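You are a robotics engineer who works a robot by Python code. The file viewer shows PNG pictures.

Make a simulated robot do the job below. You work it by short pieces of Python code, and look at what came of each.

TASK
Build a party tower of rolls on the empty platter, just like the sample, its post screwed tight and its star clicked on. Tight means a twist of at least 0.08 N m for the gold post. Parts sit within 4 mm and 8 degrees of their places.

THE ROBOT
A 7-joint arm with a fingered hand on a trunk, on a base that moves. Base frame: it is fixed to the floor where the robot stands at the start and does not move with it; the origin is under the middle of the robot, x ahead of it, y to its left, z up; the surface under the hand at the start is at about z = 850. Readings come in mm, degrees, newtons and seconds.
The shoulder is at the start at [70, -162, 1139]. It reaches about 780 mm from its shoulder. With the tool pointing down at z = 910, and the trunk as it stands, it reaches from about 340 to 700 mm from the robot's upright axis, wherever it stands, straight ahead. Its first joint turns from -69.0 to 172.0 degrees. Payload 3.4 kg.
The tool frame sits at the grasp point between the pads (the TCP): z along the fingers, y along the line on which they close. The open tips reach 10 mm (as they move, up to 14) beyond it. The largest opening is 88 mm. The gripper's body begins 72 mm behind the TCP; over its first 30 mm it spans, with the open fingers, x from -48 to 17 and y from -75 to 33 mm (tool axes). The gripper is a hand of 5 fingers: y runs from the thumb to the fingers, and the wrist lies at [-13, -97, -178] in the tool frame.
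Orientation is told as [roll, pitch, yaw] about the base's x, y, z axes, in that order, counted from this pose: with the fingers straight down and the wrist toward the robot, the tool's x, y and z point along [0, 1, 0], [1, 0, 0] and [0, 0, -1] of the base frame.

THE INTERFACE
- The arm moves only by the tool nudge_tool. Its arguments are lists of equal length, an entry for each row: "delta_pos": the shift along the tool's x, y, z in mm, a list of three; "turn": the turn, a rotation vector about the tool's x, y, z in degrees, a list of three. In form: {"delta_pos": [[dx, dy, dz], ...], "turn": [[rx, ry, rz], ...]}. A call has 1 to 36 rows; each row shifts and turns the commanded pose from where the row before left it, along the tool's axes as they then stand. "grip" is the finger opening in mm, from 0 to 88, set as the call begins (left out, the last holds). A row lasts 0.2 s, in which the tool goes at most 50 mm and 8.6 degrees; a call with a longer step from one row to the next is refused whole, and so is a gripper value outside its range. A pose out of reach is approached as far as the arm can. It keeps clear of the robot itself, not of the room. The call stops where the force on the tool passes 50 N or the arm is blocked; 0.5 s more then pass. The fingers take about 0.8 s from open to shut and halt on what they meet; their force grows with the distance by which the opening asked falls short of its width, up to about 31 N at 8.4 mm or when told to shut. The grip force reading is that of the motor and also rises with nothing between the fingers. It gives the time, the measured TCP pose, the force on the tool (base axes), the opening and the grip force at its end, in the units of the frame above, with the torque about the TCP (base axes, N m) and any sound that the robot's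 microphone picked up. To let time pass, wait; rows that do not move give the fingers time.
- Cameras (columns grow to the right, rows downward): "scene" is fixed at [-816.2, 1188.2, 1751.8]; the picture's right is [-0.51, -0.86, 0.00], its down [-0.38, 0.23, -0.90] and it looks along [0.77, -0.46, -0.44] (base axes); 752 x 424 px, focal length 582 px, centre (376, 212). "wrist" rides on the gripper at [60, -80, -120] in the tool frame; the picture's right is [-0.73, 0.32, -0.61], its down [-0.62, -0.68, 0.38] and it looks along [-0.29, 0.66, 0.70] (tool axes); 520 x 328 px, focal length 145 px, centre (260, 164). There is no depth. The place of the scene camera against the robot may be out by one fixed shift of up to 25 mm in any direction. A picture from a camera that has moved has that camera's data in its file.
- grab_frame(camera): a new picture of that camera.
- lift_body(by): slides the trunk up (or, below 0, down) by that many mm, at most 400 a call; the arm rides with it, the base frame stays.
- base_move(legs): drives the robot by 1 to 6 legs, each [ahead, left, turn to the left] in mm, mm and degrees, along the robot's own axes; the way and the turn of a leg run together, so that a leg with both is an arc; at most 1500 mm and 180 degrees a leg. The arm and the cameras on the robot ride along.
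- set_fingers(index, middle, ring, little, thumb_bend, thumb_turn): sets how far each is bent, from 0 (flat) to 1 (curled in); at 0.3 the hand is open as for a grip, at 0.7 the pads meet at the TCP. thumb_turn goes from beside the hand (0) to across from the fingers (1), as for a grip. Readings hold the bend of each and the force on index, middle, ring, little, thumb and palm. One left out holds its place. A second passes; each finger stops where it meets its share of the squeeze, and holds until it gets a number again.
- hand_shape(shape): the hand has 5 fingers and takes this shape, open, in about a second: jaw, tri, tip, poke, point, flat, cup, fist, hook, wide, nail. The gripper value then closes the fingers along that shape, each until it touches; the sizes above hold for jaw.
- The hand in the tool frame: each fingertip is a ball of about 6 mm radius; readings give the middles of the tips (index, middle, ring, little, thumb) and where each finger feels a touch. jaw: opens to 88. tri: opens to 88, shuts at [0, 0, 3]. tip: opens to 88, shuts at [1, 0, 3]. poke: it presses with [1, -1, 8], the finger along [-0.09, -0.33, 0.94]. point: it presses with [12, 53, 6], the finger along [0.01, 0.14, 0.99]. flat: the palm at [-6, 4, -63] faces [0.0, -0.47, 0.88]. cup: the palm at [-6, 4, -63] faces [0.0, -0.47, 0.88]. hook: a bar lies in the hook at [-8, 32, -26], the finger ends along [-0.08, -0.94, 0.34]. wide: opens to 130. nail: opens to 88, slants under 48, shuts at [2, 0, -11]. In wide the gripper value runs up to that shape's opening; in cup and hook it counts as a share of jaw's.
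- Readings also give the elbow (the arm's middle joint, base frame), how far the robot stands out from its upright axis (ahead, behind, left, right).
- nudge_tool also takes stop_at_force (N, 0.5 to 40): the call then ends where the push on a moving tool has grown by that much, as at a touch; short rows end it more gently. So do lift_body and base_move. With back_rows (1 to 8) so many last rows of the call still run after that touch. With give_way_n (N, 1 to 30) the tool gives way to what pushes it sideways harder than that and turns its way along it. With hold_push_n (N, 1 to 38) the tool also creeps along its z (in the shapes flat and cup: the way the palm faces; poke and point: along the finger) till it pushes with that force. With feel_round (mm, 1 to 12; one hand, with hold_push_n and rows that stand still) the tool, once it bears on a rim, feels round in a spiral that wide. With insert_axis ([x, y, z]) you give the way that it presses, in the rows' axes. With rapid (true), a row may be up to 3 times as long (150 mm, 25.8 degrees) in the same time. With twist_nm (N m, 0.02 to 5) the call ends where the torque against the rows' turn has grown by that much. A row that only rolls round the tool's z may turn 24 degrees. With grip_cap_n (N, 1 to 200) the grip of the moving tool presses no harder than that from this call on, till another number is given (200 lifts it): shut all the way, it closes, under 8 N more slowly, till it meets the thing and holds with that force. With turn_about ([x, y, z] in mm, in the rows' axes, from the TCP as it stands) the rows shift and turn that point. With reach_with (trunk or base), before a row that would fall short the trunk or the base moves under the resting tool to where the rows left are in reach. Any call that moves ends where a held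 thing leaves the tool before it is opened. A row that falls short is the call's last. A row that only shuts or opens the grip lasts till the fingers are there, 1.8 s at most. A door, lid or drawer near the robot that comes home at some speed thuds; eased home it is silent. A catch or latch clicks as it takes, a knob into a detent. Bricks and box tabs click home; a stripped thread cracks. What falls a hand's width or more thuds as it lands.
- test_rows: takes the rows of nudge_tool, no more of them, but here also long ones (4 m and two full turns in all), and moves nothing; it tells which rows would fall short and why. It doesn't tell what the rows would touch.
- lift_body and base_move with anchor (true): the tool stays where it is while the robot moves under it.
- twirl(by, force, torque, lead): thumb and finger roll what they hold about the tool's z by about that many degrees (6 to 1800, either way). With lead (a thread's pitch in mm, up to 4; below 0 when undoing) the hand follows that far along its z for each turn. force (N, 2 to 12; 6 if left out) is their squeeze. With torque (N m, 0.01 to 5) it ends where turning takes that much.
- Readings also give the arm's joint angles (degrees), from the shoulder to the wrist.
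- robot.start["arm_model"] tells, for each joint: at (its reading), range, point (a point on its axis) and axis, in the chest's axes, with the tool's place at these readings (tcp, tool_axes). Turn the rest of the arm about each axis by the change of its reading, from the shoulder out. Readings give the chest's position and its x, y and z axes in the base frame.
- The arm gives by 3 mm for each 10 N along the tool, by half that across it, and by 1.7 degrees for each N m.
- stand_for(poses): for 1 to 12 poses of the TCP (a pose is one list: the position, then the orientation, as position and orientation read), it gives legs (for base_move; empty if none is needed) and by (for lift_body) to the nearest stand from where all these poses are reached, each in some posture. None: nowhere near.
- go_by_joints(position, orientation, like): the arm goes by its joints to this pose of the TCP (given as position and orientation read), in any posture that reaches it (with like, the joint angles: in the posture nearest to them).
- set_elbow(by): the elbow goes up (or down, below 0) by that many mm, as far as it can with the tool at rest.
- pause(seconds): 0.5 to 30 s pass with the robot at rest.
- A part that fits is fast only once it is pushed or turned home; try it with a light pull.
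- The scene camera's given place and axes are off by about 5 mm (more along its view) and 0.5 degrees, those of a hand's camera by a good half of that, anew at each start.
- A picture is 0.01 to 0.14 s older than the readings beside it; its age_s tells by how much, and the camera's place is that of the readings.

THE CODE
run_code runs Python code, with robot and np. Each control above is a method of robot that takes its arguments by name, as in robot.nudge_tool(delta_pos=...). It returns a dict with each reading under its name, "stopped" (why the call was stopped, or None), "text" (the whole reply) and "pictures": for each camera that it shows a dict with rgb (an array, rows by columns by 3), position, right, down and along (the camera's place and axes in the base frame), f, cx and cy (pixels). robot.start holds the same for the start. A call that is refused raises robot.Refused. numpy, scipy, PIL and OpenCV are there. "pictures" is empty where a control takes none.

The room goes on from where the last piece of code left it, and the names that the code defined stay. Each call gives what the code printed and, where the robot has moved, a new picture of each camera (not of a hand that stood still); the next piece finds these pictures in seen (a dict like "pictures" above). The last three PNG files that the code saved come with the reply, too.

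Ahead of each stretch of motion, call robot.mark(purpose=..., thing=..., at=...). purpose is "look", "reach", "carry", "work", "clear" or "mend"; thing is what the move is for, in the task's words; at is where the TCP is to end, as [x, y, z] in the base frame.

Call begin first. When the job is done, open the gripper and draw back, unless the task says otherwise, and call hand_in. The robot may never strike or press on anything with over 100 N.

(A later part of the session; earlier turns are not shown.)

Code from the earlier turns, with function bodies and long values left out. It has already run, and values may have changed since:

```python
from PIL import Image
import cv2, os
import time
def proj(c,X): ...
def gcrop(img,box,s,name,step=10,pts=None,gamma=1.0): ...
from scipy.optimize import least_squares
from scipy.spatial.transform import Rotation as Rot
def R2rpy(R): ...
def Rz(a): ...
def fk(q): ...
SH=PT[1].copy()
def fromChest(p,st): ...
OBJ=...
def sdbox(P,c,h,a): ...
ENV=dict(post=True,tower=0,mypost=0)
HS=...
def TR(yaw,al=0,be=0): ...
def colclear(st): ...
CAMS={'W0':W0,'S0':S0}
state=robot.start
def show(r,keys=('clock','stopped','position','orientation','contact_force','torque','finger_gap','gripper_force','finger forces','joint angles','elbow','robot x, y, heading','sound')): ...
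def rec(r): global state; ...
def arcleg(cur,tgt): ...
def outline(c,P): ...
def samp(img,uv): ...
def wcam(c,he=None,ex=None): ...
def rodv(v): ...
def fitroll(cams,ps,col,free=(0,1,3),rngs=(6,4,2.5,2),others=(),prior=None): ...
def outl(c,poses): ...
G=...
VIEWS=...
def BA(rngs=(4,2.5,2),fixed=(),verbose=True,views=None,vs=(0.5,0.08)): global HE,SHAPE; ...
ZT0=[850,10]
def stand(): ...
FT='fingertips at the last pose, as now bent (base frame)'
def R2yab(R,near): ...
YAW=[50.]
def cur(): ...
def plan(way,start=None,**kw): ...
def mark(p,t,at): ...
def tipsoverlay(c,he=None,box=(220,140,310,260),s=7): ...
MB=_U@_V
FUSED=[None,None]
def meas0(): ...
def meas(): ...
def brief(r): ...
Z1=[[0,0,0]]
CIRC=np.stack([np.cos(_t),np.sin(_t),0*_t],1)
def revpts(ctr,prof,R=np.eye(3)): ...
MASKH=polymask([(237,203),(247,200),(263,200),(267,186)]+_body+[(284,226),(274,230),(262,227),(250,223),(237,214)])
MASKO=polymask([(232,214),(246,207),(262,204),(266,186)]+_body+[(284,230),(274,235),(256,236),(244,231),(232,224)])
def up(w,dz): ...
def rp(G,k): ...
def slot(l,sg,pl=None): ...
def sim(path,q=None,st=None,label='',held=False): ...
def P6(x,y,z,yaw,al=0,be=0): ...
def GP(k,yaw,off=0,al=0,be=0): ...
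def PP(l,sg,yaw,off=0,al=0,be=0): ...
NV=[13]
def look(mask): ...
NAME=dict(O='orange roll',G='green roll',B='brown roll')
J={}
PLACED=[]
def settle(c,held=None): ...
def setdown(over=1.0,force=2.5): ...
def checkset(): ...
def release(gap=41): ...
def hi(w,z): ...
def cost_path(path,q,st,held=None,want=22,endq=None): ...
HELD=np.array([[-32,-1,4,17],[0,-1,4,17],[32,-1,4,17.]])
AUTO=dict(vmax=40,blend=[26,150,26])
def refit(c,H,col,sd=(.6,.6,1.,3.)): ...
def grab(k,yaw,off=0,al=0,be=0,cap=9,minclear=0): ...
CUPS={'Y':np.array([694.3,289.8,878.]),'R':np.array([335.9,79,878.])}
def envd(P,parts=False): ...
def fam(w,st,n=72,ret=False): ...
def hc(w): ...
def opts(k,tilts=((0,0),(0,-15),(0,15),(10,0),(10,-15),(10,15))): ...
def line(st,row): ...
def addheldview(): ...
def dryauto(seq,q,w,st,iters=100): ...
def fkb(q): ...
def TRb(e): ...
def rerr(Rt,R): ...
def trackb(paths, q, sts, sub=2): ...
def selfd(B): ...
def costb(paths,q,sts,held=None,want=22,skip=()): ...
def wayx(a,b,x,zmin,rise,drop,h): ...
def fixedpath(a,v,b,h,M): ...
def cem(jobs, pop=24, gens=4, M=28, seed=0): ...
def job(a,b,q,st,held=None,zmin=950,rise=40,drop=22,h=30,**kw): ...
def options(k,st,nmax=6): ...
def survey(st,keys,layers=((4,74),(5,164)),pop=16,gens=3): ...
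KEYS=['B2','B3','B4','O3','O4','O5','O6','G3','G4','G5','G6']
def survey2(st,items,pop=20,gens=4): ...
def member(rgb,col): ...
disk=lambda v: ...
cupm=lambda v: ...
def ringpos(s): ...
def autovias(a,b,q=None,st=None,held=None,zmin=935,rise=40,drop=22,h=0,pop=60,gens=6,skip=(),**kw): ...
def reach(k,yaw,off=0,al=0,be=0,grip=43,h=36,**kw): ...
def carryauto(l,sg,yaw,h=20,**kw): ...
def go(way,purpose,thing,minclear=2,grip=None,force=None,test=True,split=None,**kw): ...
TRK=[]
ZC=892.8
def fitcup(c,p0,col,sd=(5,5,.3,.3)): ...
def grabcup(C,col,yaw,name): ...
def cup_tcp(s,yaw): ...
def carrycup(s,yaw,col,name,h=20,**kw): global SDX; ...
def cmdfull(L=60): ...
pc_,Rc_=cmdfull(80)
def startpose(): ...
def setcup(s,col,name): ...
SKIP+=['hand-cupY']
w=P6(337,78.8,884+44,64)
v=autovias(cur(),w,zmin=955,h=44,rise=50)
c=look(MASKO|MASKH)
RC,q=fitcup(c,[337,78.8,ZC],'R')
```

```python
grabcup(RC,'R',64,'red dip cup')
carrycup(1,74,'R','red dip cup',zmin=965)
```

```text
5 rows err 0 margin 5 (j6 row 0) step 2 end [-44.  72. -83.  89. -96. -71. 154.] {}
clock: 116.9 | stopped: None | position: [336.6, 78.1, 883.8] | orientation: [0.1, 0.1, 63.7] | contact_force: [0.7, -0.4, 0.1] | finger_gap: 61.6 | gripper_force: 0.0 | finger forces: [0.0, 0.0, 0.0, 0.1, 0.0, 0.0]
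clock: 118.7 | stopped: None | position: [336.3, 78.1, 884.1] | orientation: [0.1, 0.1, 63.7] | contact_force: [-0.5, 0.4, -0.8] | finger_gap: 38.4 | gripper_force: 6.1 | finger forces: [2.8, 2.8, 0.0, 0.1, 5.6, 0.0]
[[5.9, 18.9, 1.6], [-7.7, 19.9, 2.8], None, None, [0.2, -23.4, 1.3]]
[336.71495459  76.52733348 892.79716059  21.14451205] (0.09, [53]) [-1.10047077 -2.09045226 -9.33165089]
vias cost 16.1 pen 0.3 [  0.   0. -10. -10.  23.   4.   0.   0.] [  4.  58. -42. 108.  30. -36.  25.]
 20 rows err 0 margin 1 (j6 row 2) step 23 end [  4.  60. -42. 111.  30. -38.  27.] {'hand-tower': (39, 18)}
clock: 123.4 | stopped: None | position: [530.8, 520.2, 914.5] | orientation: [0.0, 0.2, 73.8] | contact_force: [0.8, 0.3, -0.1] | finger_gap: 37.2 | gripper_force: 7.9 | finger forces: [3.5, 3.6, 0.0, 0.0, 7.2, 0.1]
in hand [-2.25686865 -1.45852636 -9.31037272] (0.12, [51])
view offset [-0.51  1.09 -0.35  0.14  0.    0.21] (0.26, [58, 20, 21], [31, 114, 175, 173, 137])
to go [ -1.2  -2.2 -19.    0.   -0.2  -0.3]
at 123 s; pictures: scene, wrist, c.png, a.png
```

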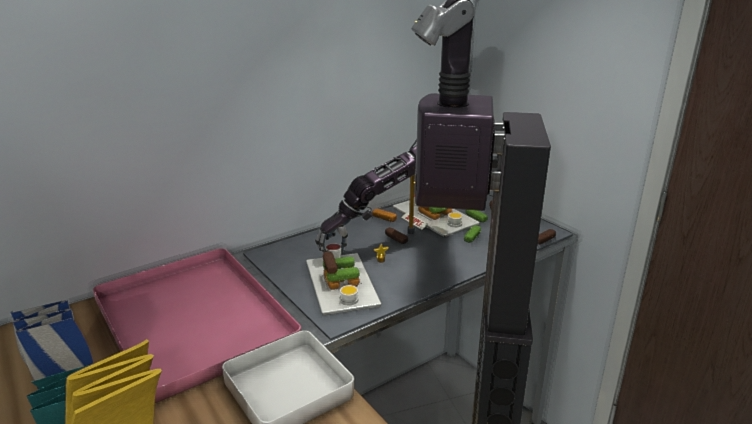

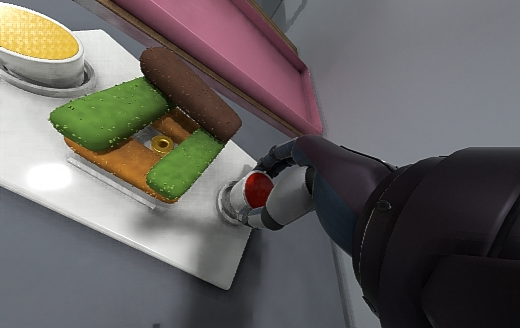

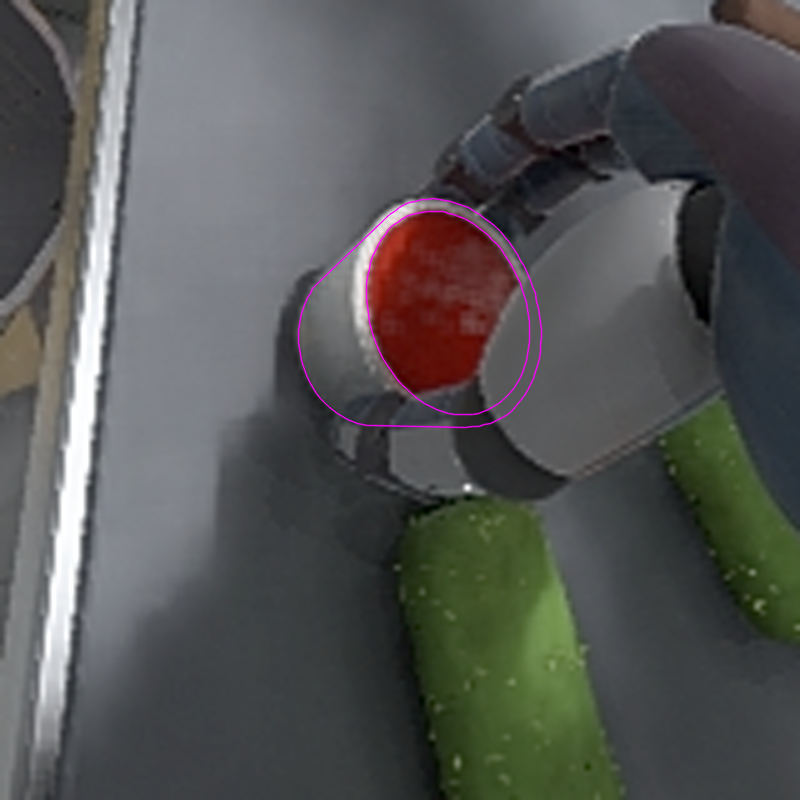

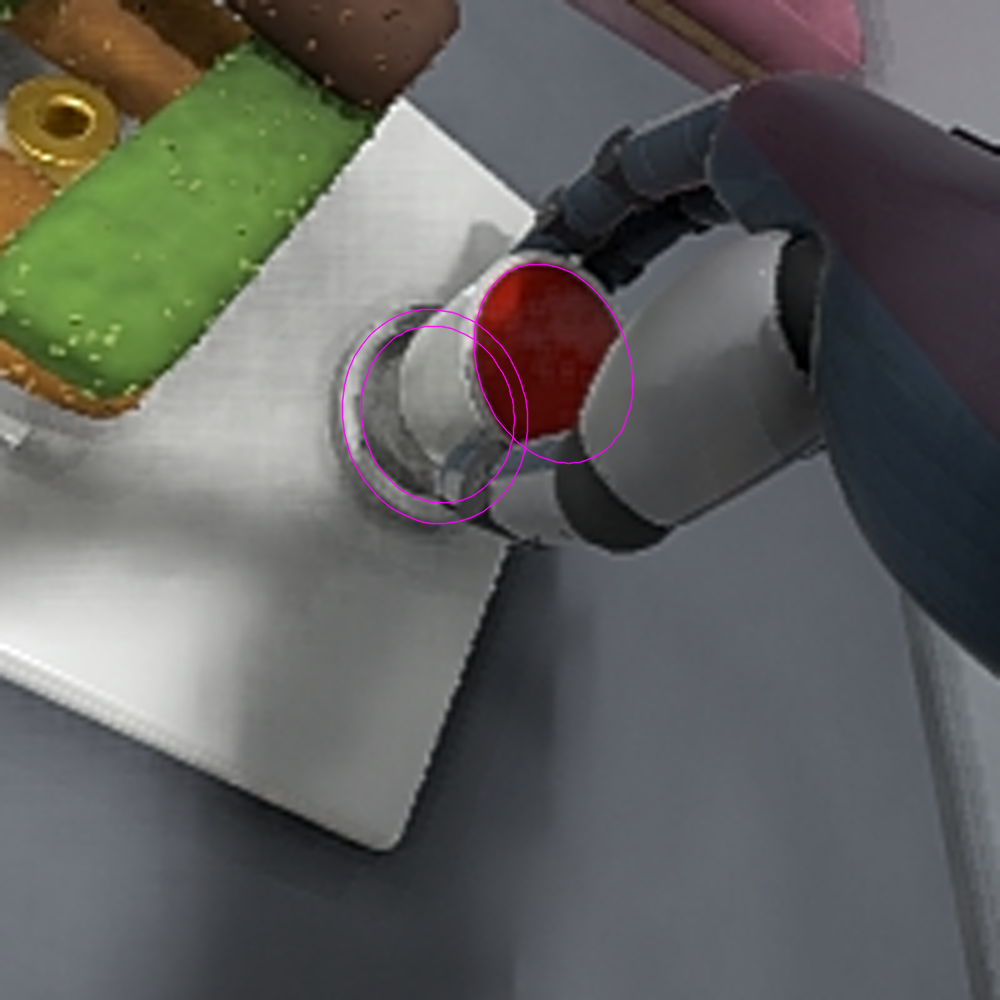

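```python
cR=CAMS['W%d'%NV[0]];VIEWS[cR['name']]=dict(c=cR,rolls=list(PLACED),plats=('pl',))
if setcup(1,'R','red dip cup'):
    mark('clear','red dip cup',cur());r=rec(robot.nudge_tool(delta_pos=Z1,turn=Z1,grip=58));brief(r)
    CUPS['R']=ringpos(1)+[0,0,17];SKIP+=['hand-cupR'];c=look(MASKH|MASKO);C2,q=fitcup(c,ringpos(1)+[0,0,ZC-G['zt'][0]],'R',sd=(5,5,.3,.3));print(C2[:3]-ringpos(1),q)
    VIEWS[c['name']]=dict(c=c,rolls=list(PLACED),plats=('pl',))
def report():
    for n in PLACED:
        d=rp(G,n)-slot(int(n[2]),1 if n[3]=='a' else -1);print(n,'%.1f %.1f |%.1f| %.1f'%(d[0],d[1],np.hypot(d[0],d[1]),(d[3]+90)%180-90),end='; ')
    print()
t=time.time();BA((2,2),verbose=1);report();print(time.time()-t)
```

```text
6 rows err 0 margin 33 (j4 row 0) step 1 end [  3.  57. -41. 108.  29. -36.  25.] {'hand-tower': (35, 3)}
clock: 125.4 | stopped: stopped in row 6: the force on the tool changed by as much as was asked; the commanded pose now lies on the row's line, as far along as the tool got | position: [529.6, 519.4, 895.8] | orientation: [0.0, 0.2, 73.8] | contact_force: [-0.1, -0.9, 1.0] | finger_gap: 38.0 | gripper_force: 7.9 | finger forces: [3.2, 4.4, 0.0, 0.0, 7.4, 0.0]
view offset [-0.19  1.1  -1.41  0.08 -0.02  0.16] (0.27, [4, 52, 17, 20], [44, 115, 178, 177, 95])
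error [ 0.1  1.  -0.9] dz 11.9 (0.05, [51])
clock: 127.2 | stopped: None | position: [529.6, 519.4, 895.4] | orientation: [0.0, 0.2, 73.8] | contact_force: [-0.4, 0.1, 0.1] | finger_gap: 56.2 | gripper_force: 0.1 | finger forces: [0.1, 0.0, 0.0, 0.1, 0.0, 0.1]
[ 0.61977221  0.029688   31.89115717] (0.05, [51])
W0:0.09 W1:0.11 S0:0.14 W2:0.10 W3:0.07 S1:0.14 W4:0.07 W8:0.06 W5:0.09 W7:0.09 W11:0.05 W12:0.09 W13:0.06 W14:0.07 W19:0.06 W20:0.09 W22:0.08 W24:0.08 W25:0.10 W29:0.12 W30:0.08 W32:0.09 W34:0.08 W42:0.10 W44:0.11
he [ 2.02 -1.92 -4.42 -0.05  0.25 -0.17] +- [0.91 0.6  1.03 0.05 0.05 0.05]
sc [-12.54  -9.38  14.26  -0.11  -0.39   0.25] +- [2.3  1.95 2.72 0.04 0.07 0.07]
sh [44.67 15.33 12.38  6.42  3.22] +- [0.07 0.04 0.15 0.08 0.08]
zt [862.77] +- [1.49]
T [646.03  63.07 874.12   4.79  25.08  28.94  29.23] +- [0.48 0.41 1.47 0.21 0.05 0.18 0.17]
pl [431.64 546.03 -16.07] +- [0.22 0.22 0.06]
spl [646.9   63.37   4.76] +- [2.22 0.57 0.25]
pd [138.76  79.12  10.28] +- [0.17 0.12 0.31]
OL0a -1.7 -0.0 |1.7| 1.9; OL0b 0.6 0.2 |0.7| 1.2; GL1a -0.3 0.6 |0.7| 0.6; GL1b 1.9 -0.2 |1.9| -1.0; BL2a 1.3 1.3 |1.8| -1.0; 
14.75990629196167
at 127 s; pictures: scene, wrist, a.png
```

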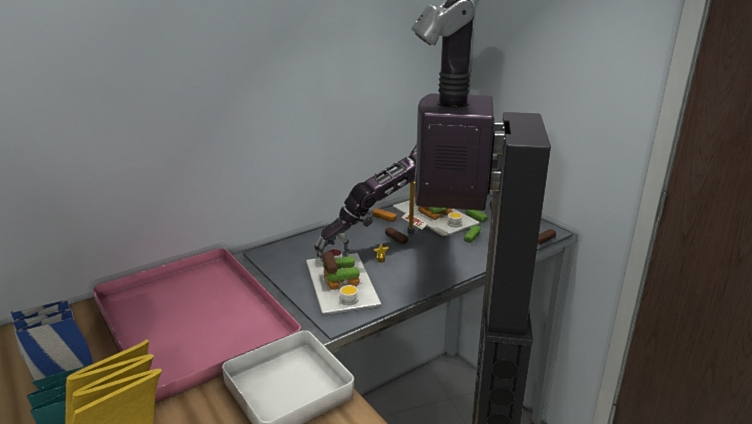

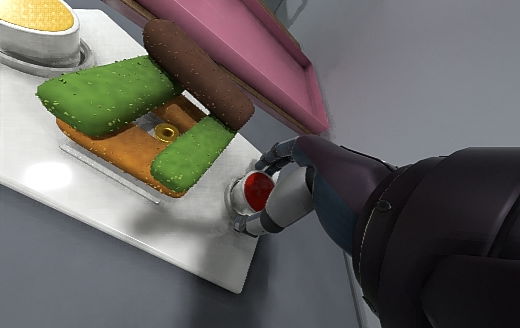

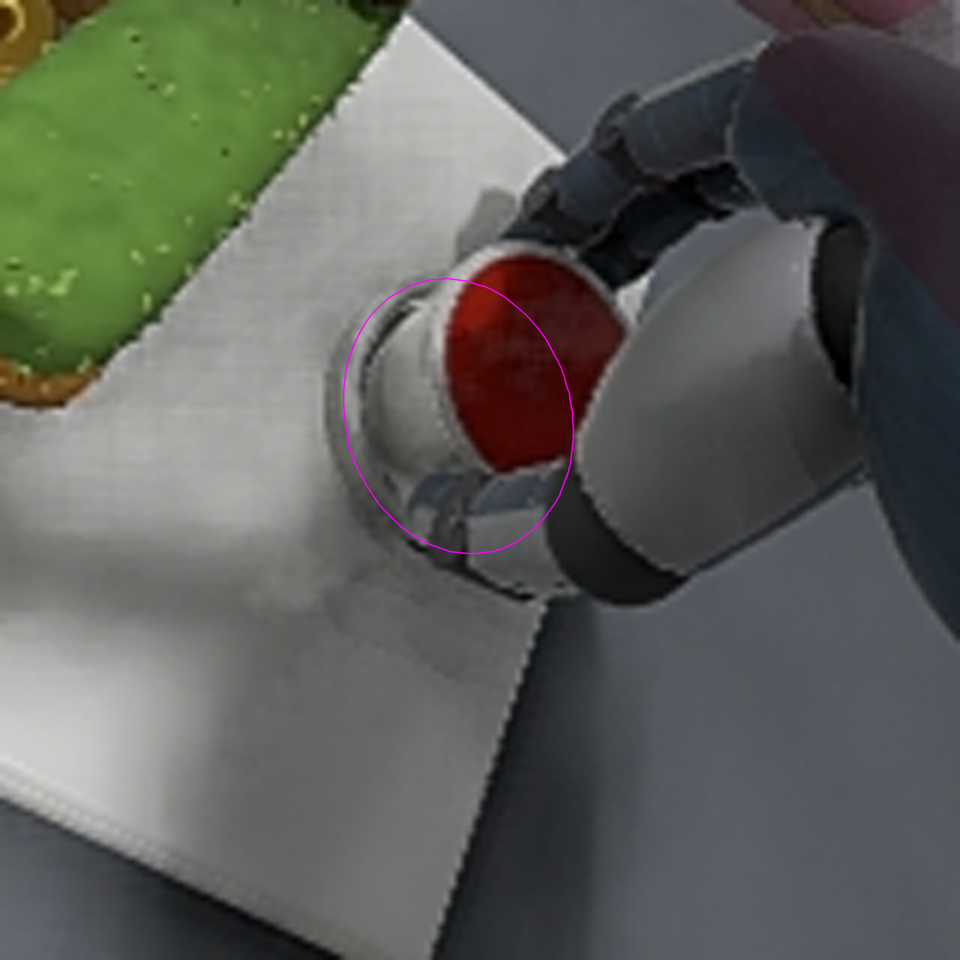

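```python
het=MB@G['he'][:3];print(het)
def tipfit(c,idx,he):
    p,R=c['tcp'];cc=wcam(c,he);t=np.array(c['tips'][idx])@R.T+p;u=proj(cc,t);rad=6*cc['f']/np.linalg.norm(t-cc['position'])
    th=np.radians(np.linspace(70,215,30));n=np.stack([np.cos(th),np.sin(th)],1);s=np.arange(-2.5,2.6,.1)
    lum=samp(c['F'],u+n[:,None]*(rad+s)[None,:,None]).mean(-1);g=np.abs(lum[:,6:]-lum[:,:-6]);i=g.argmax(1);ok=g.max(1)>12
    if ok.sum()<22: return None
    d=s[3:-3][i][ok];A=np.c_[n[ok],np.ones(ok.sum())];x=least_squares(lambda v:A@v-d,np.zeros(3),loss='soft_l1',f_scale=.2).x
    return x
for z in(0,-1.5,-3):
    he=np.r_[MB.T@[het[0],het[1],z],G['he'][3:]];o=[]
    for n,c in CAMS.items():
        if n[0]=='W' and c.get('tips') is not None and 'tcp' in c and c['tips'][0][1]>26:
            for idx in(0,):
                x=tipfit(c,idx,he)
                if x is not None: o.append(x)
    o=np.array(o);print(z,len(o),np.median(o,0).round(2),o.std(0).round(2))
he=np.r_[MB.T@[het[0],het[1],-1.5],G['he'][3:]]
Image.fromarray(np.concatenate([tipsoverlay(CAMS[n],he,box=(225,150,285,240),s=7) for n in('W14','W11','W35')],1)).save('a.png')
```

```text
[ 1.01296567 -0.94037417 -5.03479791]
0 11 [-1.27  1.13 -0.64] [0.69 0.47 0.56]
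-1.5 11 [-0.57  0.52 -0.43] [0.65 0.4  0.51]
-3 11 [ 0.31 -0.02 -0.26] [0.62 0.35 0.47]
at 127 s; pictures: a.png
```

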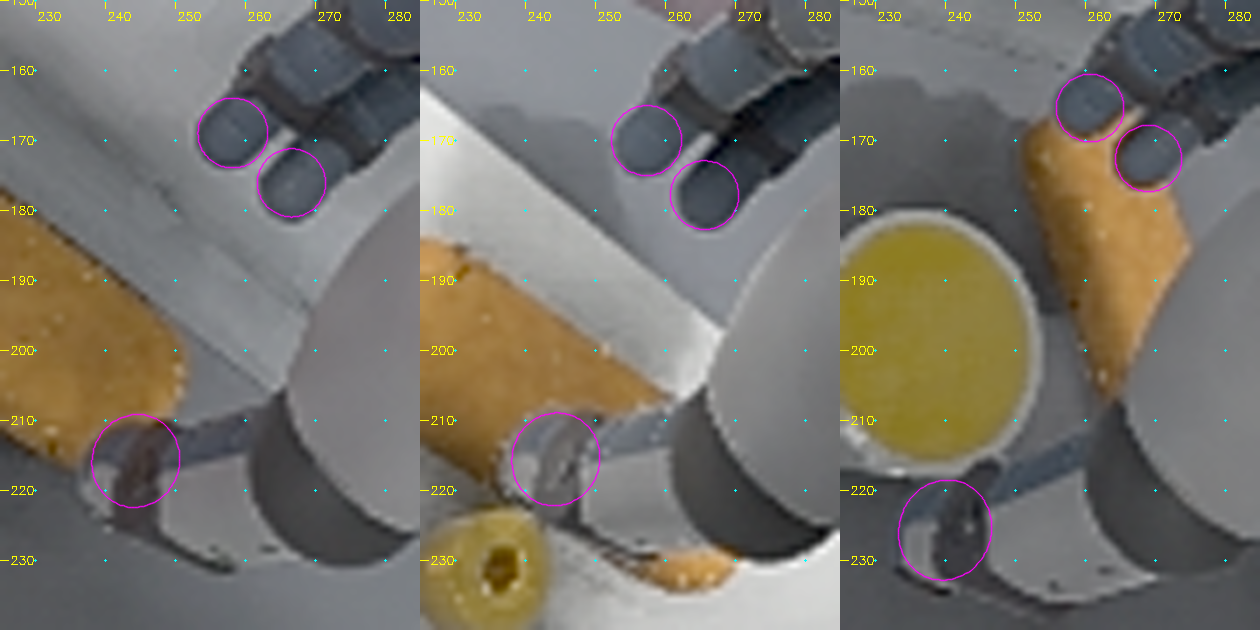

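```python
ZT0[:]=[860.7,0.1];BA((2,),verbose=False);print(MB@G['he'][:3],G['zt'],G['T'].round(1));report()
def rideclear(q,st0,st1,held=None):
    p,R,ps,_=fk(q);s=np.linspace(0,1,8)[:,None];S_=HS if held is None else np.r_[HS,held]
    A=np.r_[SH+(ps[3]-SH)*(.45+.55*s),ps[3]+(ps[5]-ps[3])*s[:-1],S_[:,:3]@R.T+p,[[110,95,-135],[110,-95,-135],[110,0,-135]]];rad=np.r_[np.full(8,48.),np.full(7,42.),S_[:,3],0,0,0];out={}
    for t in np.linspace(0,1,15):
        st=np.array(st0)*(1-t)+np.array(st1)*t
        for k,v in envd(fromChest(A,st),True).items(): out[k]=min(out.get(k,1e9),(v-rad).min())
    pw=fromChest(p,st1);return {k:int(v) for k,v in out.items() if v<90},np.r_[pw,R2yab(Rz(st1[2])@R,YAW[0])]
stB=stand();A2=(112,210,45,stB[3]);c0=cur();q0=np.array(state['joint angles']);print(q0,c0.round(0))
for tgt in([480,420,990,110],[450,380,990,130],[430,330,980,150]):
    pa=plan([hi(c0,965),P6(*tgt)],vmax=40,blend=30);q1,_,_=sim(pa);cl,w1=rideclear(q1,stB,A2);w1[3]=tgt[3]-5;print(cl,w1.round(0))
    O=[(189,0,0),(189,0,12),(189,0,-12)]
    r1=cem([job(w1,GP('B4',o[0],0,o[1],o[2]),q1,A2,zmin=950,rise=0,h=36) for o in O],pop=30,gens=4)
    r2=cem([job(GP('B4',o[0],0,o[1],o[2]),PP(2,-1,74,0,o[1],o[2]),b[3],A2,HELD,zmin=960) for o,b in zip(O,r1)],pop=30,gens=4)
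    for o,a,b in zip(O,r1,r2): print('   ',o,'cost %.0f pen %.0f'%a[1:3],a[3].round(0),'| %.0f pen %.0f'%b[1:3],b[3].round(0))
```

```text
[ 1.01396725 -0.9392004  -3.09037319] [860.71027073] [646.1  63.  872.1   4.8  25.1  28.9  29.2]
OL0a -1.7 -0.0 |1.7| 1.9; OL0b 0.7 0.2 |0.7| 1.2; GL1a -0.3 0.6 |0.7| 0.5; GL1b 1.9 -0.2 |1.9| -1.0; BL2a 1.3 1.3 |1.8| -0.9; 
[  2.5  57.3 -40.9 108.1  29.2 -36.2  24.9] [529. 520. 895.  74.   0.   0.]
 9 rows err 0 margin 17 (j4 row 8) step 14 end [  3.  91. -52. 126.  82. -17. -34.] {'hand-tower': (39, 0), 'hand-cupR': (15, 0)}
{'sample': 80, 'sstar': 75, 'post': 35, 'tower': 68, 'star': 84} [483. 227. 990. 105.   0.  -0.]
    (189, 0, 0) cost 17 pen 0 [-33.  85. -71.  97. -62.  19.   5.] | 27 pen 0 [ 23.  24. -53. 106.  16. -66.  29.]
    (189, 0, 12) cost 17 pen 0 [ -20.   84.  -81.  102.   80.  -26. -129.] | 27 pen 0 [ 22.  27. -48. 103.  31. -59.  25.]
    (189, 0, -12) cost 17 pen 0 [-51.  83. -54.  89. -28.  27. -38.] | 29 pen 2 [ 32.  25. -69. 106.   6. -73.  39.]
 11 rows err 0 margin 17 (j4 row 10) step 19 end [  3.  94. -57. 127. 108. -23. -77.] {'hand-tower': (39, 0), 'hand-cupR': (17, 0)}
{'sample': 81, 'sstar': 74, 'post': 48, 'star': 87} [450. 190. 990. 125.  -0.   0.]
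    (189, 0, 0) cost 81 pen 65 [ -45.   85.  -58.   97.  115.  -20. -172.] | 54 pen 27 [ 26.  26. -58. 106.  17. -65.  33.]
    (189, 0, 12) cost 15 pen 0 [ -16.   84.  -85.  102.   80.  -26. -128.] | 27 pen 0 [ 24.  28. -51. 103.  31. -58.  27.]
    (189, 0, -12) cost 15 pen 0 [-34.  84. -73.  89. -21.  26. -43.] | 28 pen 1 [ 45.  27. -86. 106.  10. -71.  54.]
 14 rows err 0 margin 18 (j4 row 13) step 19 end [   2.   96.  -61.  125.  114.  -31. -103.] {'hand-tower': (39, 0), 'hand-cupR': (16, 0)}
{'sample': 77, 'sstar': 71, 'post': 44} [426. 142. 980. 145.  -0.  -0.]
    (189, 0, 0) cost 17 pen 4 [-61.  83. -40.  97. -70.  23.  10.] | 27 pen 1 [ 37.  31. -73. 106.  19. -61.  46.]
    (189, 0, 12) cost 12 pen 0 [ -15.   84.  -86.  102.   80.  -26. -128.] | 27 pen 0 [ 24.  28. -52. 103.  31. -57.  28.]
    (189, 0, -12) cost 342 pen 328 [ 103.  145. -147.  105.   73.  -81. -171.] | 142 pen 114 [ 44.  27. -84. 106.  10. -72.  53.]
at 127 s; pictures: none, as the robot has not moved
```

```python
way=[hi(c0,965),P6(460,405,985,112)]
pa=plan(way,vmax=40,blend=30);q1,_,_=sim(pa);print(rideclear(q1,stB,A2))
go(way,'reach','brown roll',vmax=40,blend=30,grip=56)
def drive(tgt,purpose,thing,minc=25,held=None):
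    st0=stand();cl,w1=rideclear(np.array(state['joint angles']),st0,(*tgt[:3],st0[3]),held);print(cl,w1.round(0),'column',int(colclear((*tgt[:3],0))))
    if cl and min(cl.values())<minc: raise RuntimeError('ride too close')
    leg=arcleg(np.array(st0[:3]),tgt);mark(purpose,thing,w1);r=rec(robot.base_move(legs=[[float(v) for v in leg]]));YAW[0]=w1[3];show(r);print(stand())
drive(A2,'reach','brown roll')
c=look(MASKO|MASKH);cc=wcam(c)
for k in OBJ:
    if k in('O1','O2','G1','G2','B1'): continue
    ps,q=fitroll([cc],rp(G,k),k[0])
    if q and q[1][0]>.5: print(k,(ps-rp(G,k)).round(1),q)
gcrop(c['rgb'],(0,0,400,328),3,'a.png',0,outl(cc,[rp(G,k) for k in KEYS]));
```

```text
9 rows err 0 margin 15 (j4 row 8) step 13 end [ -2.  92. -52. 129.  76. -14. -31.] {'hand-tower': (39, 0), 'hand-cupR': (16, 0)}
({'sample': 87, 'sstar': 86, 'post': 51, 'tower': 72, 'star': 79}, array([461.92066523, 214.1985735 , 985.        , 107.12835666,   0.00000001,  -0.00000001]))
 9 rows err 0 margin 15 (j4 row 8) step 13 end [ -2.  92. -52. 129.  76. -14. -31.] {'hand-tower': (38, 0), 'hand-cupR': (15, 0)}
clock: 130.2 | stopped: None | position: [458.1, 403.5, 985.3] | orientation: [0.0, -0.4, 111.9] | contact_force: [0.5, 0.2, 0.0] | finger_gap: 55.1 | gripper_force: 0.0 | finger forces: [0.0, 0.1, 0.0, 0.0, 0.0, 0.1]
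{'sample': 89, 'sstar': 87, 'post': 53, 'tower': 74, 'star': 81} [461. 213. 987. 107.  -0.  -0.] column 88
clock: 132.1 | stopped: None | position: [460.8, 213.4, 985.4] | orientation: [0.0, -0.1, 107.0] | contact_force: [0.5, 0.2, 0.5] | torque: [0.0, -0.03, -0.02] | finger_gap: 55.1 | gripper_force: 0.1 | finger forces: [0.0, 0.0, 0.1, 0.0, 0.0, 0.1] | joint angles: [-3.0, 92.8, -51.6, 129.3, 74.0, -13.0, -29.9] | elbow: [505.9, -58.1, 1350.4] | robot x, y, heading: [109.0, 214.8, 44.8]
(112.4, 210.9, np.float64(44.935176631235834), 219.60000000000014)
O3 [-0.8 -0.1  0.  -0.2] (0.07, [0.69])
B2 [ 0.9 -0.2  0.   0.2] (0.09, [0.52])
at 132 s; pictures: scene, wrist, a.png
```

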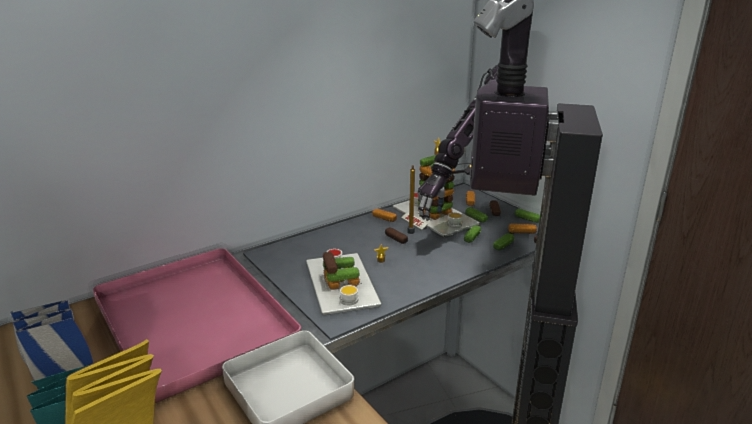

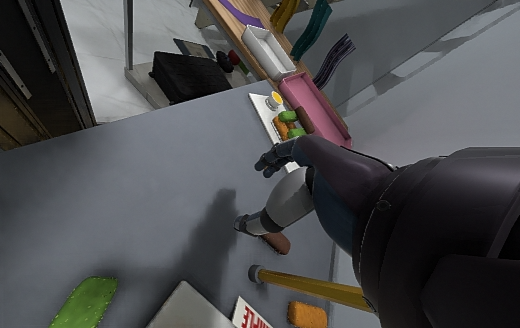

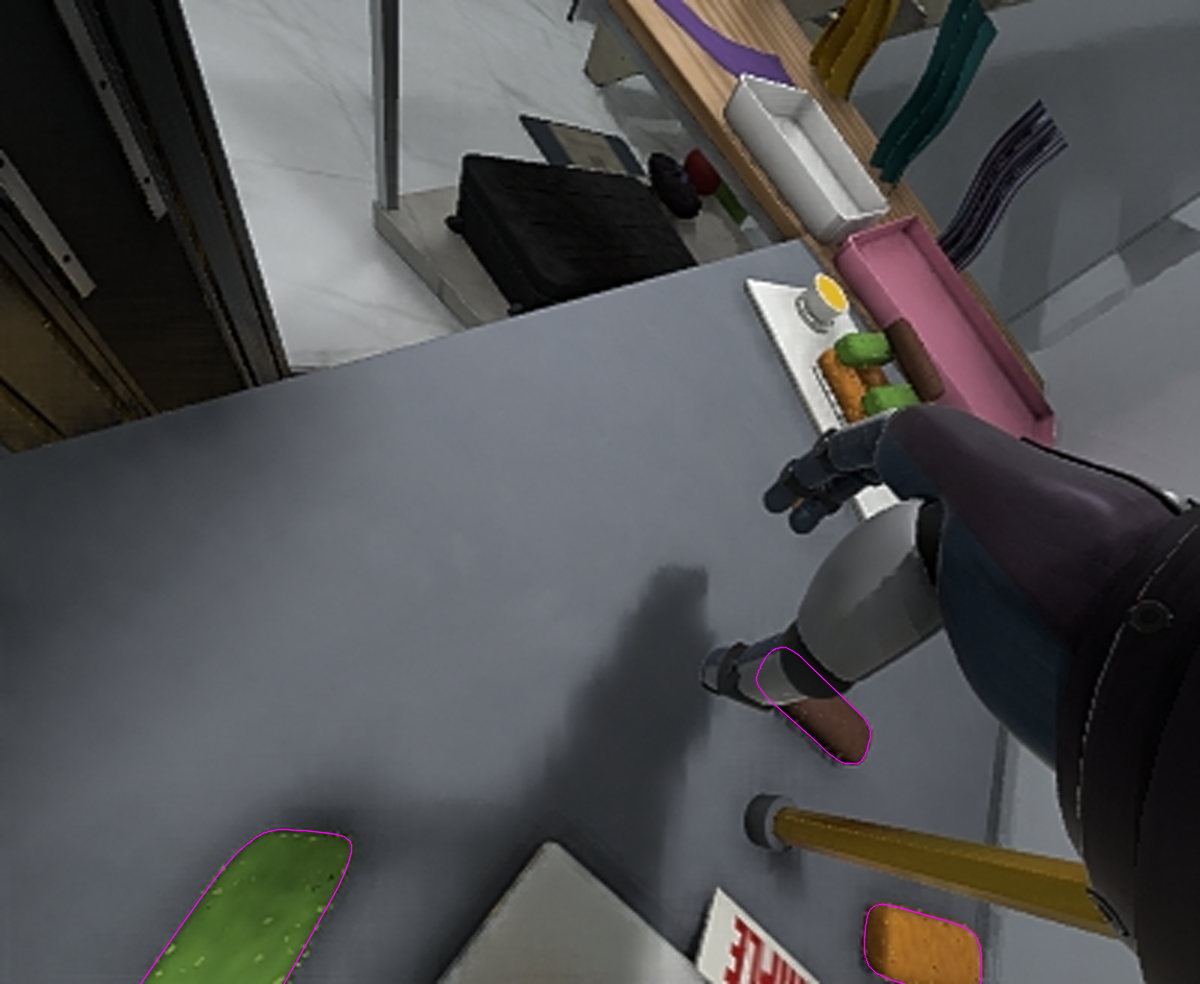

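```python
LOOSE=['B2','B3','B4','O3','O4','O5','O6','G3','G4','G5','G6']
def tipclear(w,k,gap=43):
    h=gap/2+6;T=np.array([[7.5,h,3,6],[-7,h,3,6],[0,-h-1,2,7.5],[0,-h-3,-12,9],[7.5,h+5,-12,7],[-7,h+5,-12,7],[-21,8,-32,9],[-31,6,-36,9]]);P=T[:,:3]@TR(*w[3:]).T+w[:3];out={}
    for j in LOOSE:
        if j==k: continue
        ps=rp(G,j);d=(sdbox(P,ps[:3],np.array([39,9.3,6.5]),ps[3])-6-T[:,3]).min()
        if d<25: out[j]=round(d)
    d=(sdbox(P,np.array([646,63.4,866]),np.array([139,80,6.]),4.76)-T[:,3]).min()
    if d<25: out['sample platter']=round(d)
    return out
def best_option(k,O,l,sg,py,zmin,pop=40,gens=5,rise=40):
    q=np.array(state['joint angles']);w=cur();st=stand()
    r1=cem([job(w,GP(k,o[0],o[3],o[1],o[2]),q,st,zmin=zmin,h=36,rise=rise) for o in O],pop=pop,gens=gens)
    r2=cem([job(GP(k,o[0],o[3],o[1],o[2]),PP(l,sg,py,o[3],o[1],o[2]),b[3],st,HELD,zmin=zmin) for o,b in zip(O,r1)],pop=pop,gens=gens)
    for o,a,b in zip(O,r1,r2): g=GP(k,o[0],o[3],o[1],o[2]);print(k,o,int(hc(g)),tipclear(g,k),'cost %.0f pen %.0f'%a[1:3],a[3].round(0),'| %.0f pen %.0f'%b[1:3],b[3].round(0))
best_option('B4',[(189,0,0,0),(189,0,8,0),(189,0,-8,0)],2,-1,74,950,rise=0)
```

```text
B4 (189, 0, 0, 0) 53 {'O6': 8} cost 17 pen 0 [-45.  85. -58.  97. -65.  21.   7.] | 26 pen 0 [ 23.  24. -53. 106.  16. -67.  29.]
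B4 (189, 0, 8, 0) 70 {'O6': 9} cost 16 pen 0 [ -21.   85.  -81.  101.   90.  -22. -141.] | 26 pen 0 [ 20.  24. -47. 104.  25. -63.  24.]
B4 (189, 0, -8, 0) 36 {'O6': 7} cost 16 pen 0 [-37.  84. -69.  92. -32.  23. -30.] | 27 pen 0 [ 31.  26. -67. 107.  10. -70.  39.]
at 132 s; pictures: none, as the robot has not moved
```

```python
if reach('B4',189,zmin=950,rise=0):
    grab('B4',189);LOOSE.remove('B4')
    print(carryauto(2,-1,74,h=30,zmin=975))
```

```text
vias cost 16.6 pen 0.0 [  0.   0.  -3.   7.  -8.  -9.   7. -16.] [-44.  85. -58.  97. -65.  21.   7.]
 14 rows err 0 margin 12 (j4 row 2) step 21 end [-47.  92. -61. 104. -55.  15.  -1.] {}
clock: 135.3 | stopped: None | position: [320.5, -140.6, 912.6] | orientation: [-0.3, 0.2, -170.5] | contact_force: [0.2, 0.0, 0.3] | finger_gap: 42.4 | gripper_force: 0.0 | finger forces: [0.0, 0.0, 0.0, 0.0, 0.0, 0.0]
B4 seen [ 324.9 -139.5  873.1   99.4] (0.17, [0.64]) shift [ 2.8  0.   0.  -0. ]
 4 rows err 0 margin 23 (j1 row 0) step 3 end [-40.  85. -63.  97. -62.  20.   5.] {}
clock: 137.1 | stopped: None | position: [323.3, -140.5, 876.1] | orientation: [0.1, -0.1, -170.6] | contact_force: [-0.8, -0.4, 0.6] | finger_gap: 42.4 | gripper_force: 0.0 | finger forces: [0.1, 0.0, 0.0, 0.0, 0.0, 0.0]
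clock: 138.7 | stopped: None | position: [323.5, -140.1, 875.9] | orientation: [0.1, -0.2, -170.5] | contact_force: [-0.9, -1.5, 0.9] | finger_gap: 26.3 | gripper_force: 8.7 | finger forces: [3.8, 4.5, 0.0, 0.0, 8.0, 0.0]
in hand [-0.4 -1.8  3.3] yaw off -1.0 [-1.2 -0.6  0.9  0. ] (0.26, 0.53)
vias cost 27.0 pen 0.0 [  0.   0.  27. -10. -27.  -6.  -5. -14.] [ 31.  29. -64. 106.  18. -63.  38.]
 22 rows err 0 margin 5 (j4 row 13) step 13 end [ 33.  30. -63. 111.  21. -68.  38.] {'hand-tower': (34, 21)}
clock: 143.8 | stopped: None | position: [422.6, 520.6, 968.7] | orientation: [0.2, -0.3, 74.7] | contact_force: [1.0, -0.3, -0.6] | finger_gap: 25.6 | gripper_force: 8.9 | finger forces: [3.6, 4.4, 0.0, 0.1, 8.2, 0.1]
in-hand change [-0.3 -0.9 -0.5  1.1] (0.19, 0.4)
view offset [ 1.3  -0.17 -0.33  0.02 -0.01  0.05] (0.1, [25, 47, 19], [83, 91, 40, 45])
to go [ -0.9   0.3 -30.5  -0.3   0.1  -0.2]
True
at 144 s; pictures: scene, wrist, c.png, a.png
```

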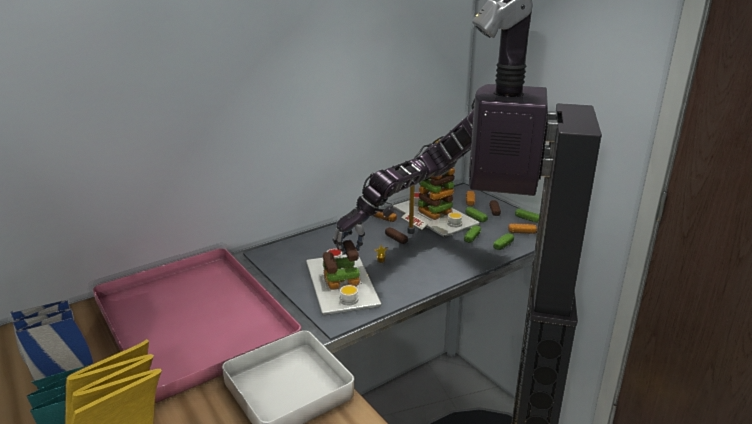

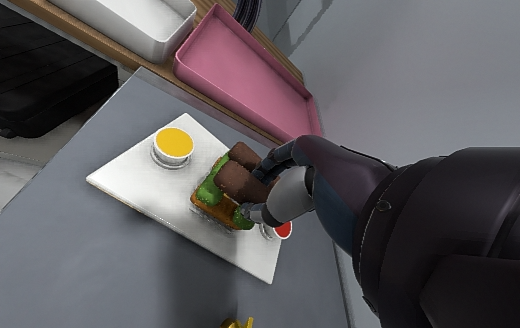

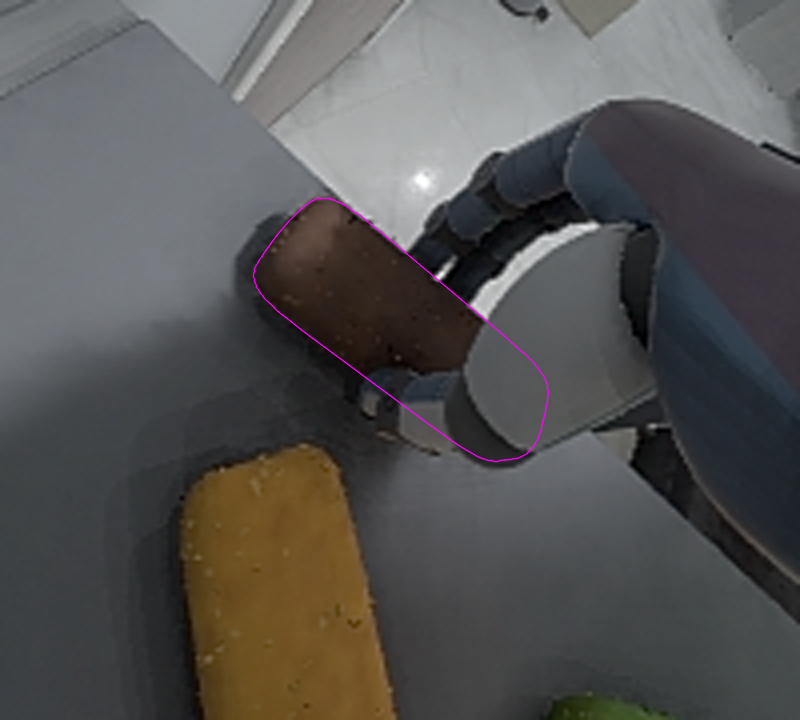

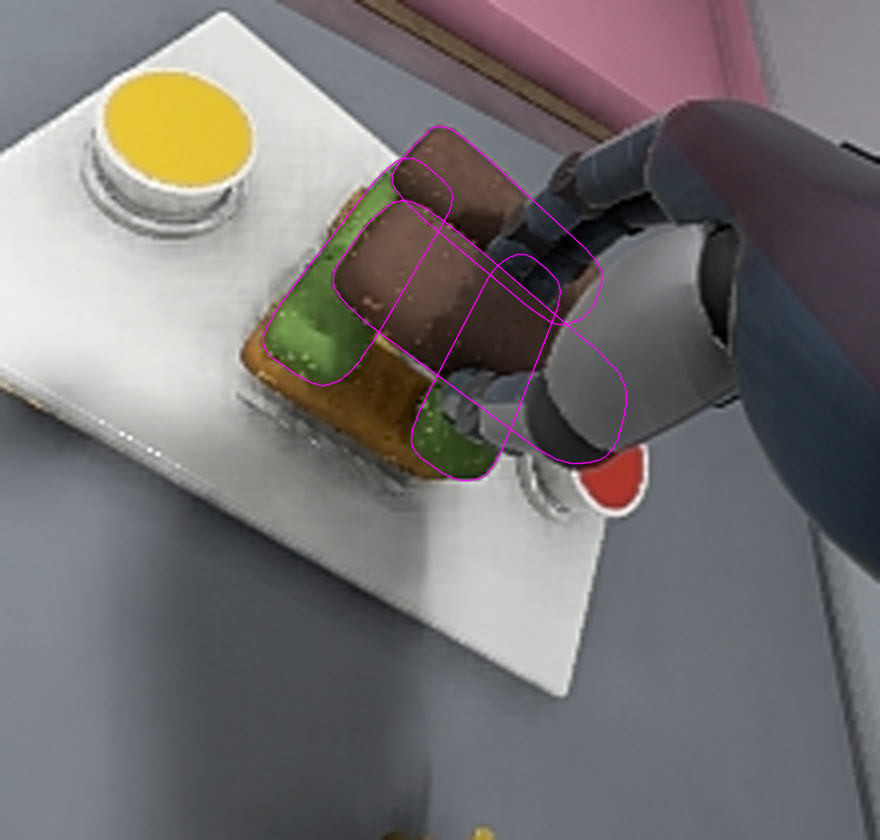

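```python
ok=setdown(over=1.8);print(ok)
if ok:
    release()
    best_option('O6',[(144,0,0,0),(144,0,-8,0),(144,8,0,0)],3,1,164,985)
    best_option('O3',[(114,14,0,0),(114,10,0,0),(-66,0,0,0),(-66,8,0,0)],3,1,164,985)
```

```text
8 rows err 0 margin 15 (j6 row 0) step 0 end [ 34.  30. -69. 106.  18. -62.  43.] {'hand-tower': (2, 7)}
clock: 145.7 | stopped: None | position: [424.4, 522.0, 939.0] | orientation: [0.2, -0.4, 74.7] | contact_force: [-0.5, 0.5, 1.8] | finger_gap: 25.6 | gripper_force: 9.2 | finger forces: [4.1, 4.7, 0.0, 0.0, 8.0, 0.1]
view offset [ 0.45 -0.54 -0.16  0.06 -0.02  0.08] (0.1, [25, 46, 19], [13, 81, 98, 24, 56])
at set-down: error xyz, yaw, pitch [0.8 1.  0.8 0.4 0.4] (0.17, 0.5) dz tcp 62.7
True
clock: 147.8 | stopped: None | position: [423.3, 520.0, 936.8] | orientation: [0.2, -0.3, 74.7] | contact_force: [-0.2, 0.6, 0.2] | finger_gap: 40.8 | gripper_force: 0.0 | finger forces: [0.0, 0.0, 0.0, 0.0, 0.0, 0.1]
released: error [1.1 1.7] yaw 0.4 (0.17, [0.47])
O6 (144, 0, 0, 0) 25 {} cost 23 pen 0 [-26.  85. -76.  76.   5.  45. -18.] | 26 pen 0 [ 59.  18. -81.  71.  99. -67. -77.]
O6 (144, 0, -8, 0) 13 {} cost 23 pen 0 [-23.  83. -84.  74.  18.  50. -35.] | 23 pen 0 [ 47.  20. -65.  79.  83. -70. -78.]
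O6 (144, 8, 0, 0) 37 {} cost 23 pen 0 [-31.  88. -72.  86.  14.  32. -27.] | 25 pen 0 [ 60.  17. -83.  74.  90. -68. -69.]
O3 (114, 14, 0, 0) 16 {} cost 28 pen 8 [  48.   50.  -77.   36.  119.  -59. -102.] | 24 pen 6 [ 64.  16. -89.  77.  87. -66. -62.]
O3 (114, 10, 0, 0) 11 {} cost 39 pen 20 [  47.   48.  -73.   29.  122.  -63. -109.] | 32 pen 14 [ 62.  17. -86.  75.  90. -67. -66.]
O3 (-66, 0, 0, 0) 33 {} cost 28 pen 3 [  72.   40. -134.   59.   77.  -63.  148.] | 30 pen 0 [  85.   10. -132.   70.  -26.   42.   80.]
O3 (-66, 8, 0, 0) 27 {} cost 29 pen 6 [  74.   44. -134.   62.   81.  -56.  143.] | 29 pen 0 [  78.   14. -115.   74.  118.  -47.  -75.]
at 148 s; pictures: scene, wrist, b.png
```

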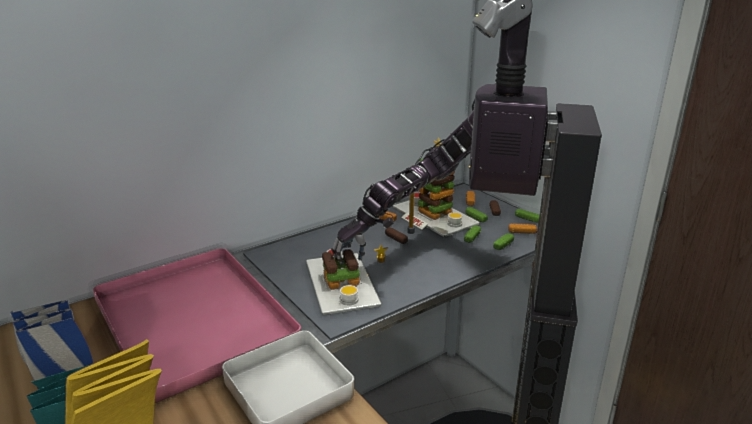

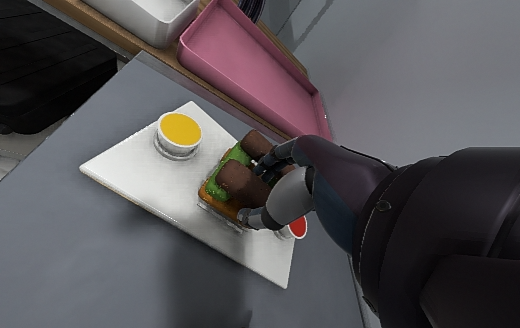

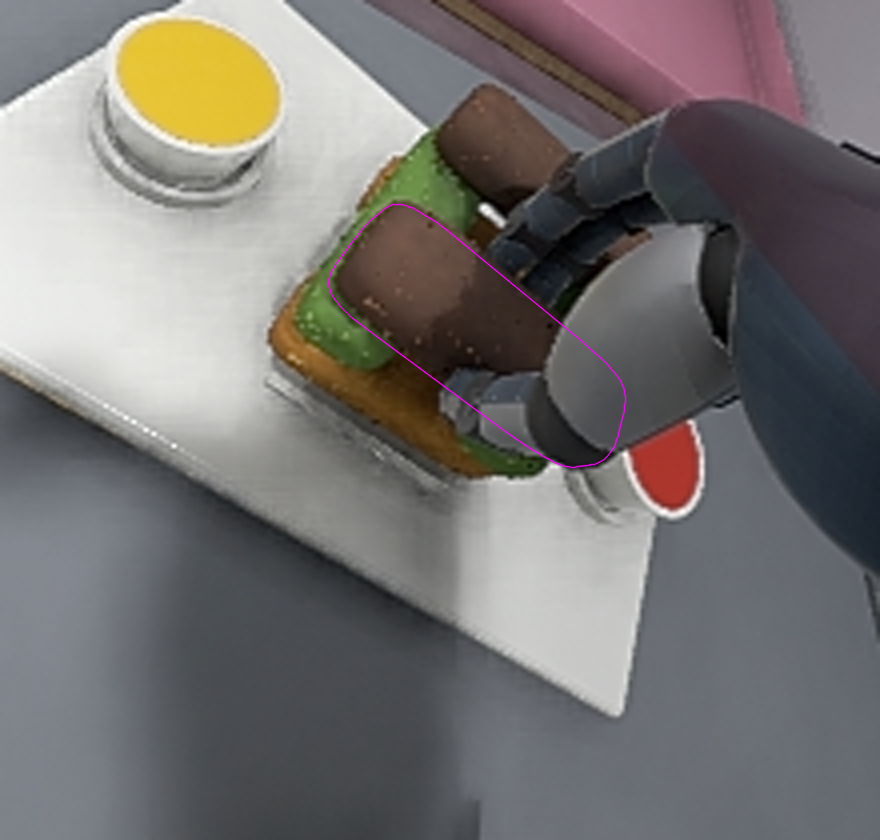

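```python
BIAS=np.array([-0.5,-0.8,0,0,0,0])
def setdown(over=0.9,force=2.5):
    k=J['k'];w=J['w']+BIAS;r=go([up(w,10),up(w,-over)],'carry',NAME[k[0]],vmax=5,blend=4,force=force,minclear=0,test=False,ease=(1,),endease=(.6,.4))
    ok=checkset();return ok and np.linalg.norm(J['e'][:2])<1.8
def fullroll(k,yaw,l,sg,py,al=0,be=0,off=0,h=None,zmin=None,rise=40,cap=9,grip=43):
    zmin=zmin or ENV['tower']+36
    if not reach(k,yaw,off,al,be,zmin=zmin,rise=rise,grip=grip): print('check the roll');return False
    grab(k,yaw,off,al,be,cap=cap);LOOSE.remove(k)
    second=any(int(n[2])==l for n in PLACED)
    return carryauto(l,sg,py,h=h or (30 if second else 18),zmin=zmin+8)
print(fullroll('O6',144,3,1,164))
```

```text
vias cost 23.2 pen 0.0 [  0.   0.  -1.   0. -16.  -3.  -0.   1.] [-20.  85. -82.  76.   6.  45. -19.]
 21 rows err 0 margin 5 (j4 row 7) step 14 end [-20.  91. -85.  84.  10.  45. -23.] {'hand-right': (25, 18), 'hand-tower': (21, 0)}
clock: 153.2 | stopped: None | position: [399.0, -115.7, 912.8] | orientation: [0.0, 0.1, 143.5] | contact_force: [-0.2, -0.2, 0.9] | finger_gap: 42.5 | gripper_force: 0.0 | finger forces: [0.0, 0.0, 0.0, 0.0, 0.1, 0.0]
O6 seen [ 403.7 -116.4  873.1   53.7] (0.13, [0.63]) shift [ 2.2  0.5  0.  -0.1]
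 5 rows err 0 margin 35 (j6 row 4) step 2 end [-14.  85. -88.  77.   6.  45. -19.] {'hand-right': (25, 2)}
clock: 154.5 | stopped: None | position: [403.0, -116.0, 878.5] | orientation: [0.0, 0.1, 143.5] | contact_force: [-0.3, -0.2, -0.7] | finger_gap: 42.5 | gripper_force: 0.2 | finger forces: [0.0, 0.0, 0.1, 0.1, 0.0, 0.0]
clock: 156.1 | stopped: None | position: [403.0, -116.1, 878.4] | orientation: [0.0, 0.1, 143.5] | contact_force: [-0.9, -0.1, 0.1] | finger_gap: 26.1 | gripper_force: 9.1 | finger forces: [4.2, 4.7, 0.1, 0.0, 8.8, 0.0]
in hand [ 0.3 -1.6  5.3] yaw off -0.9 [ 0.7 -0.4  0.9  0. ] (0.12, 0.54)
vias cost 28.0 pen 4.8 [  0.  16.  49. -21. -31. -12. -18. -14.] [ 51.  15. -65.  69. -93.  78. 102.]
 23 rows err 0 margin 0 (j6 row 20) step 25 end [ 52.  16. -65.  72. -93.  79. 105.] {'hand-right': (25, 0), 'hand-sstar': (39, 10), 'hand-post': (22, 13), 'arm-post': (37, 13)}
clock: 162.0 | stopped: None | position: [402.3, 553.3, 982.8] | orientation: [0.1, 0.1, 164.8] | contact_force: [-0.1, -0.4, 0.1] | finger_gap: 25.6 | gripper_force: 8.7 | finger forces: [3.9, 4.5, 0.0, 0.0, 8.3, 0.1]
  joints differ [61.8, 19.2, -83.6, 73.6, -78.8, 66.8, 104.6]
in-hand change [ 0.1 -0.3 -0.5  1. ] (0.13, 0.48)
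view offset [ 0.15  0.77 -2.38  0.07 -0.32  0.41] (0.2, [52, 21], [19, 34, 34, 95, 119, 173])
to go [ -0.4   1.  -15.7  -0.4   0.3  -0.6]
True
at 162 s; pictures: scene, wrist, c.png, a.png
```

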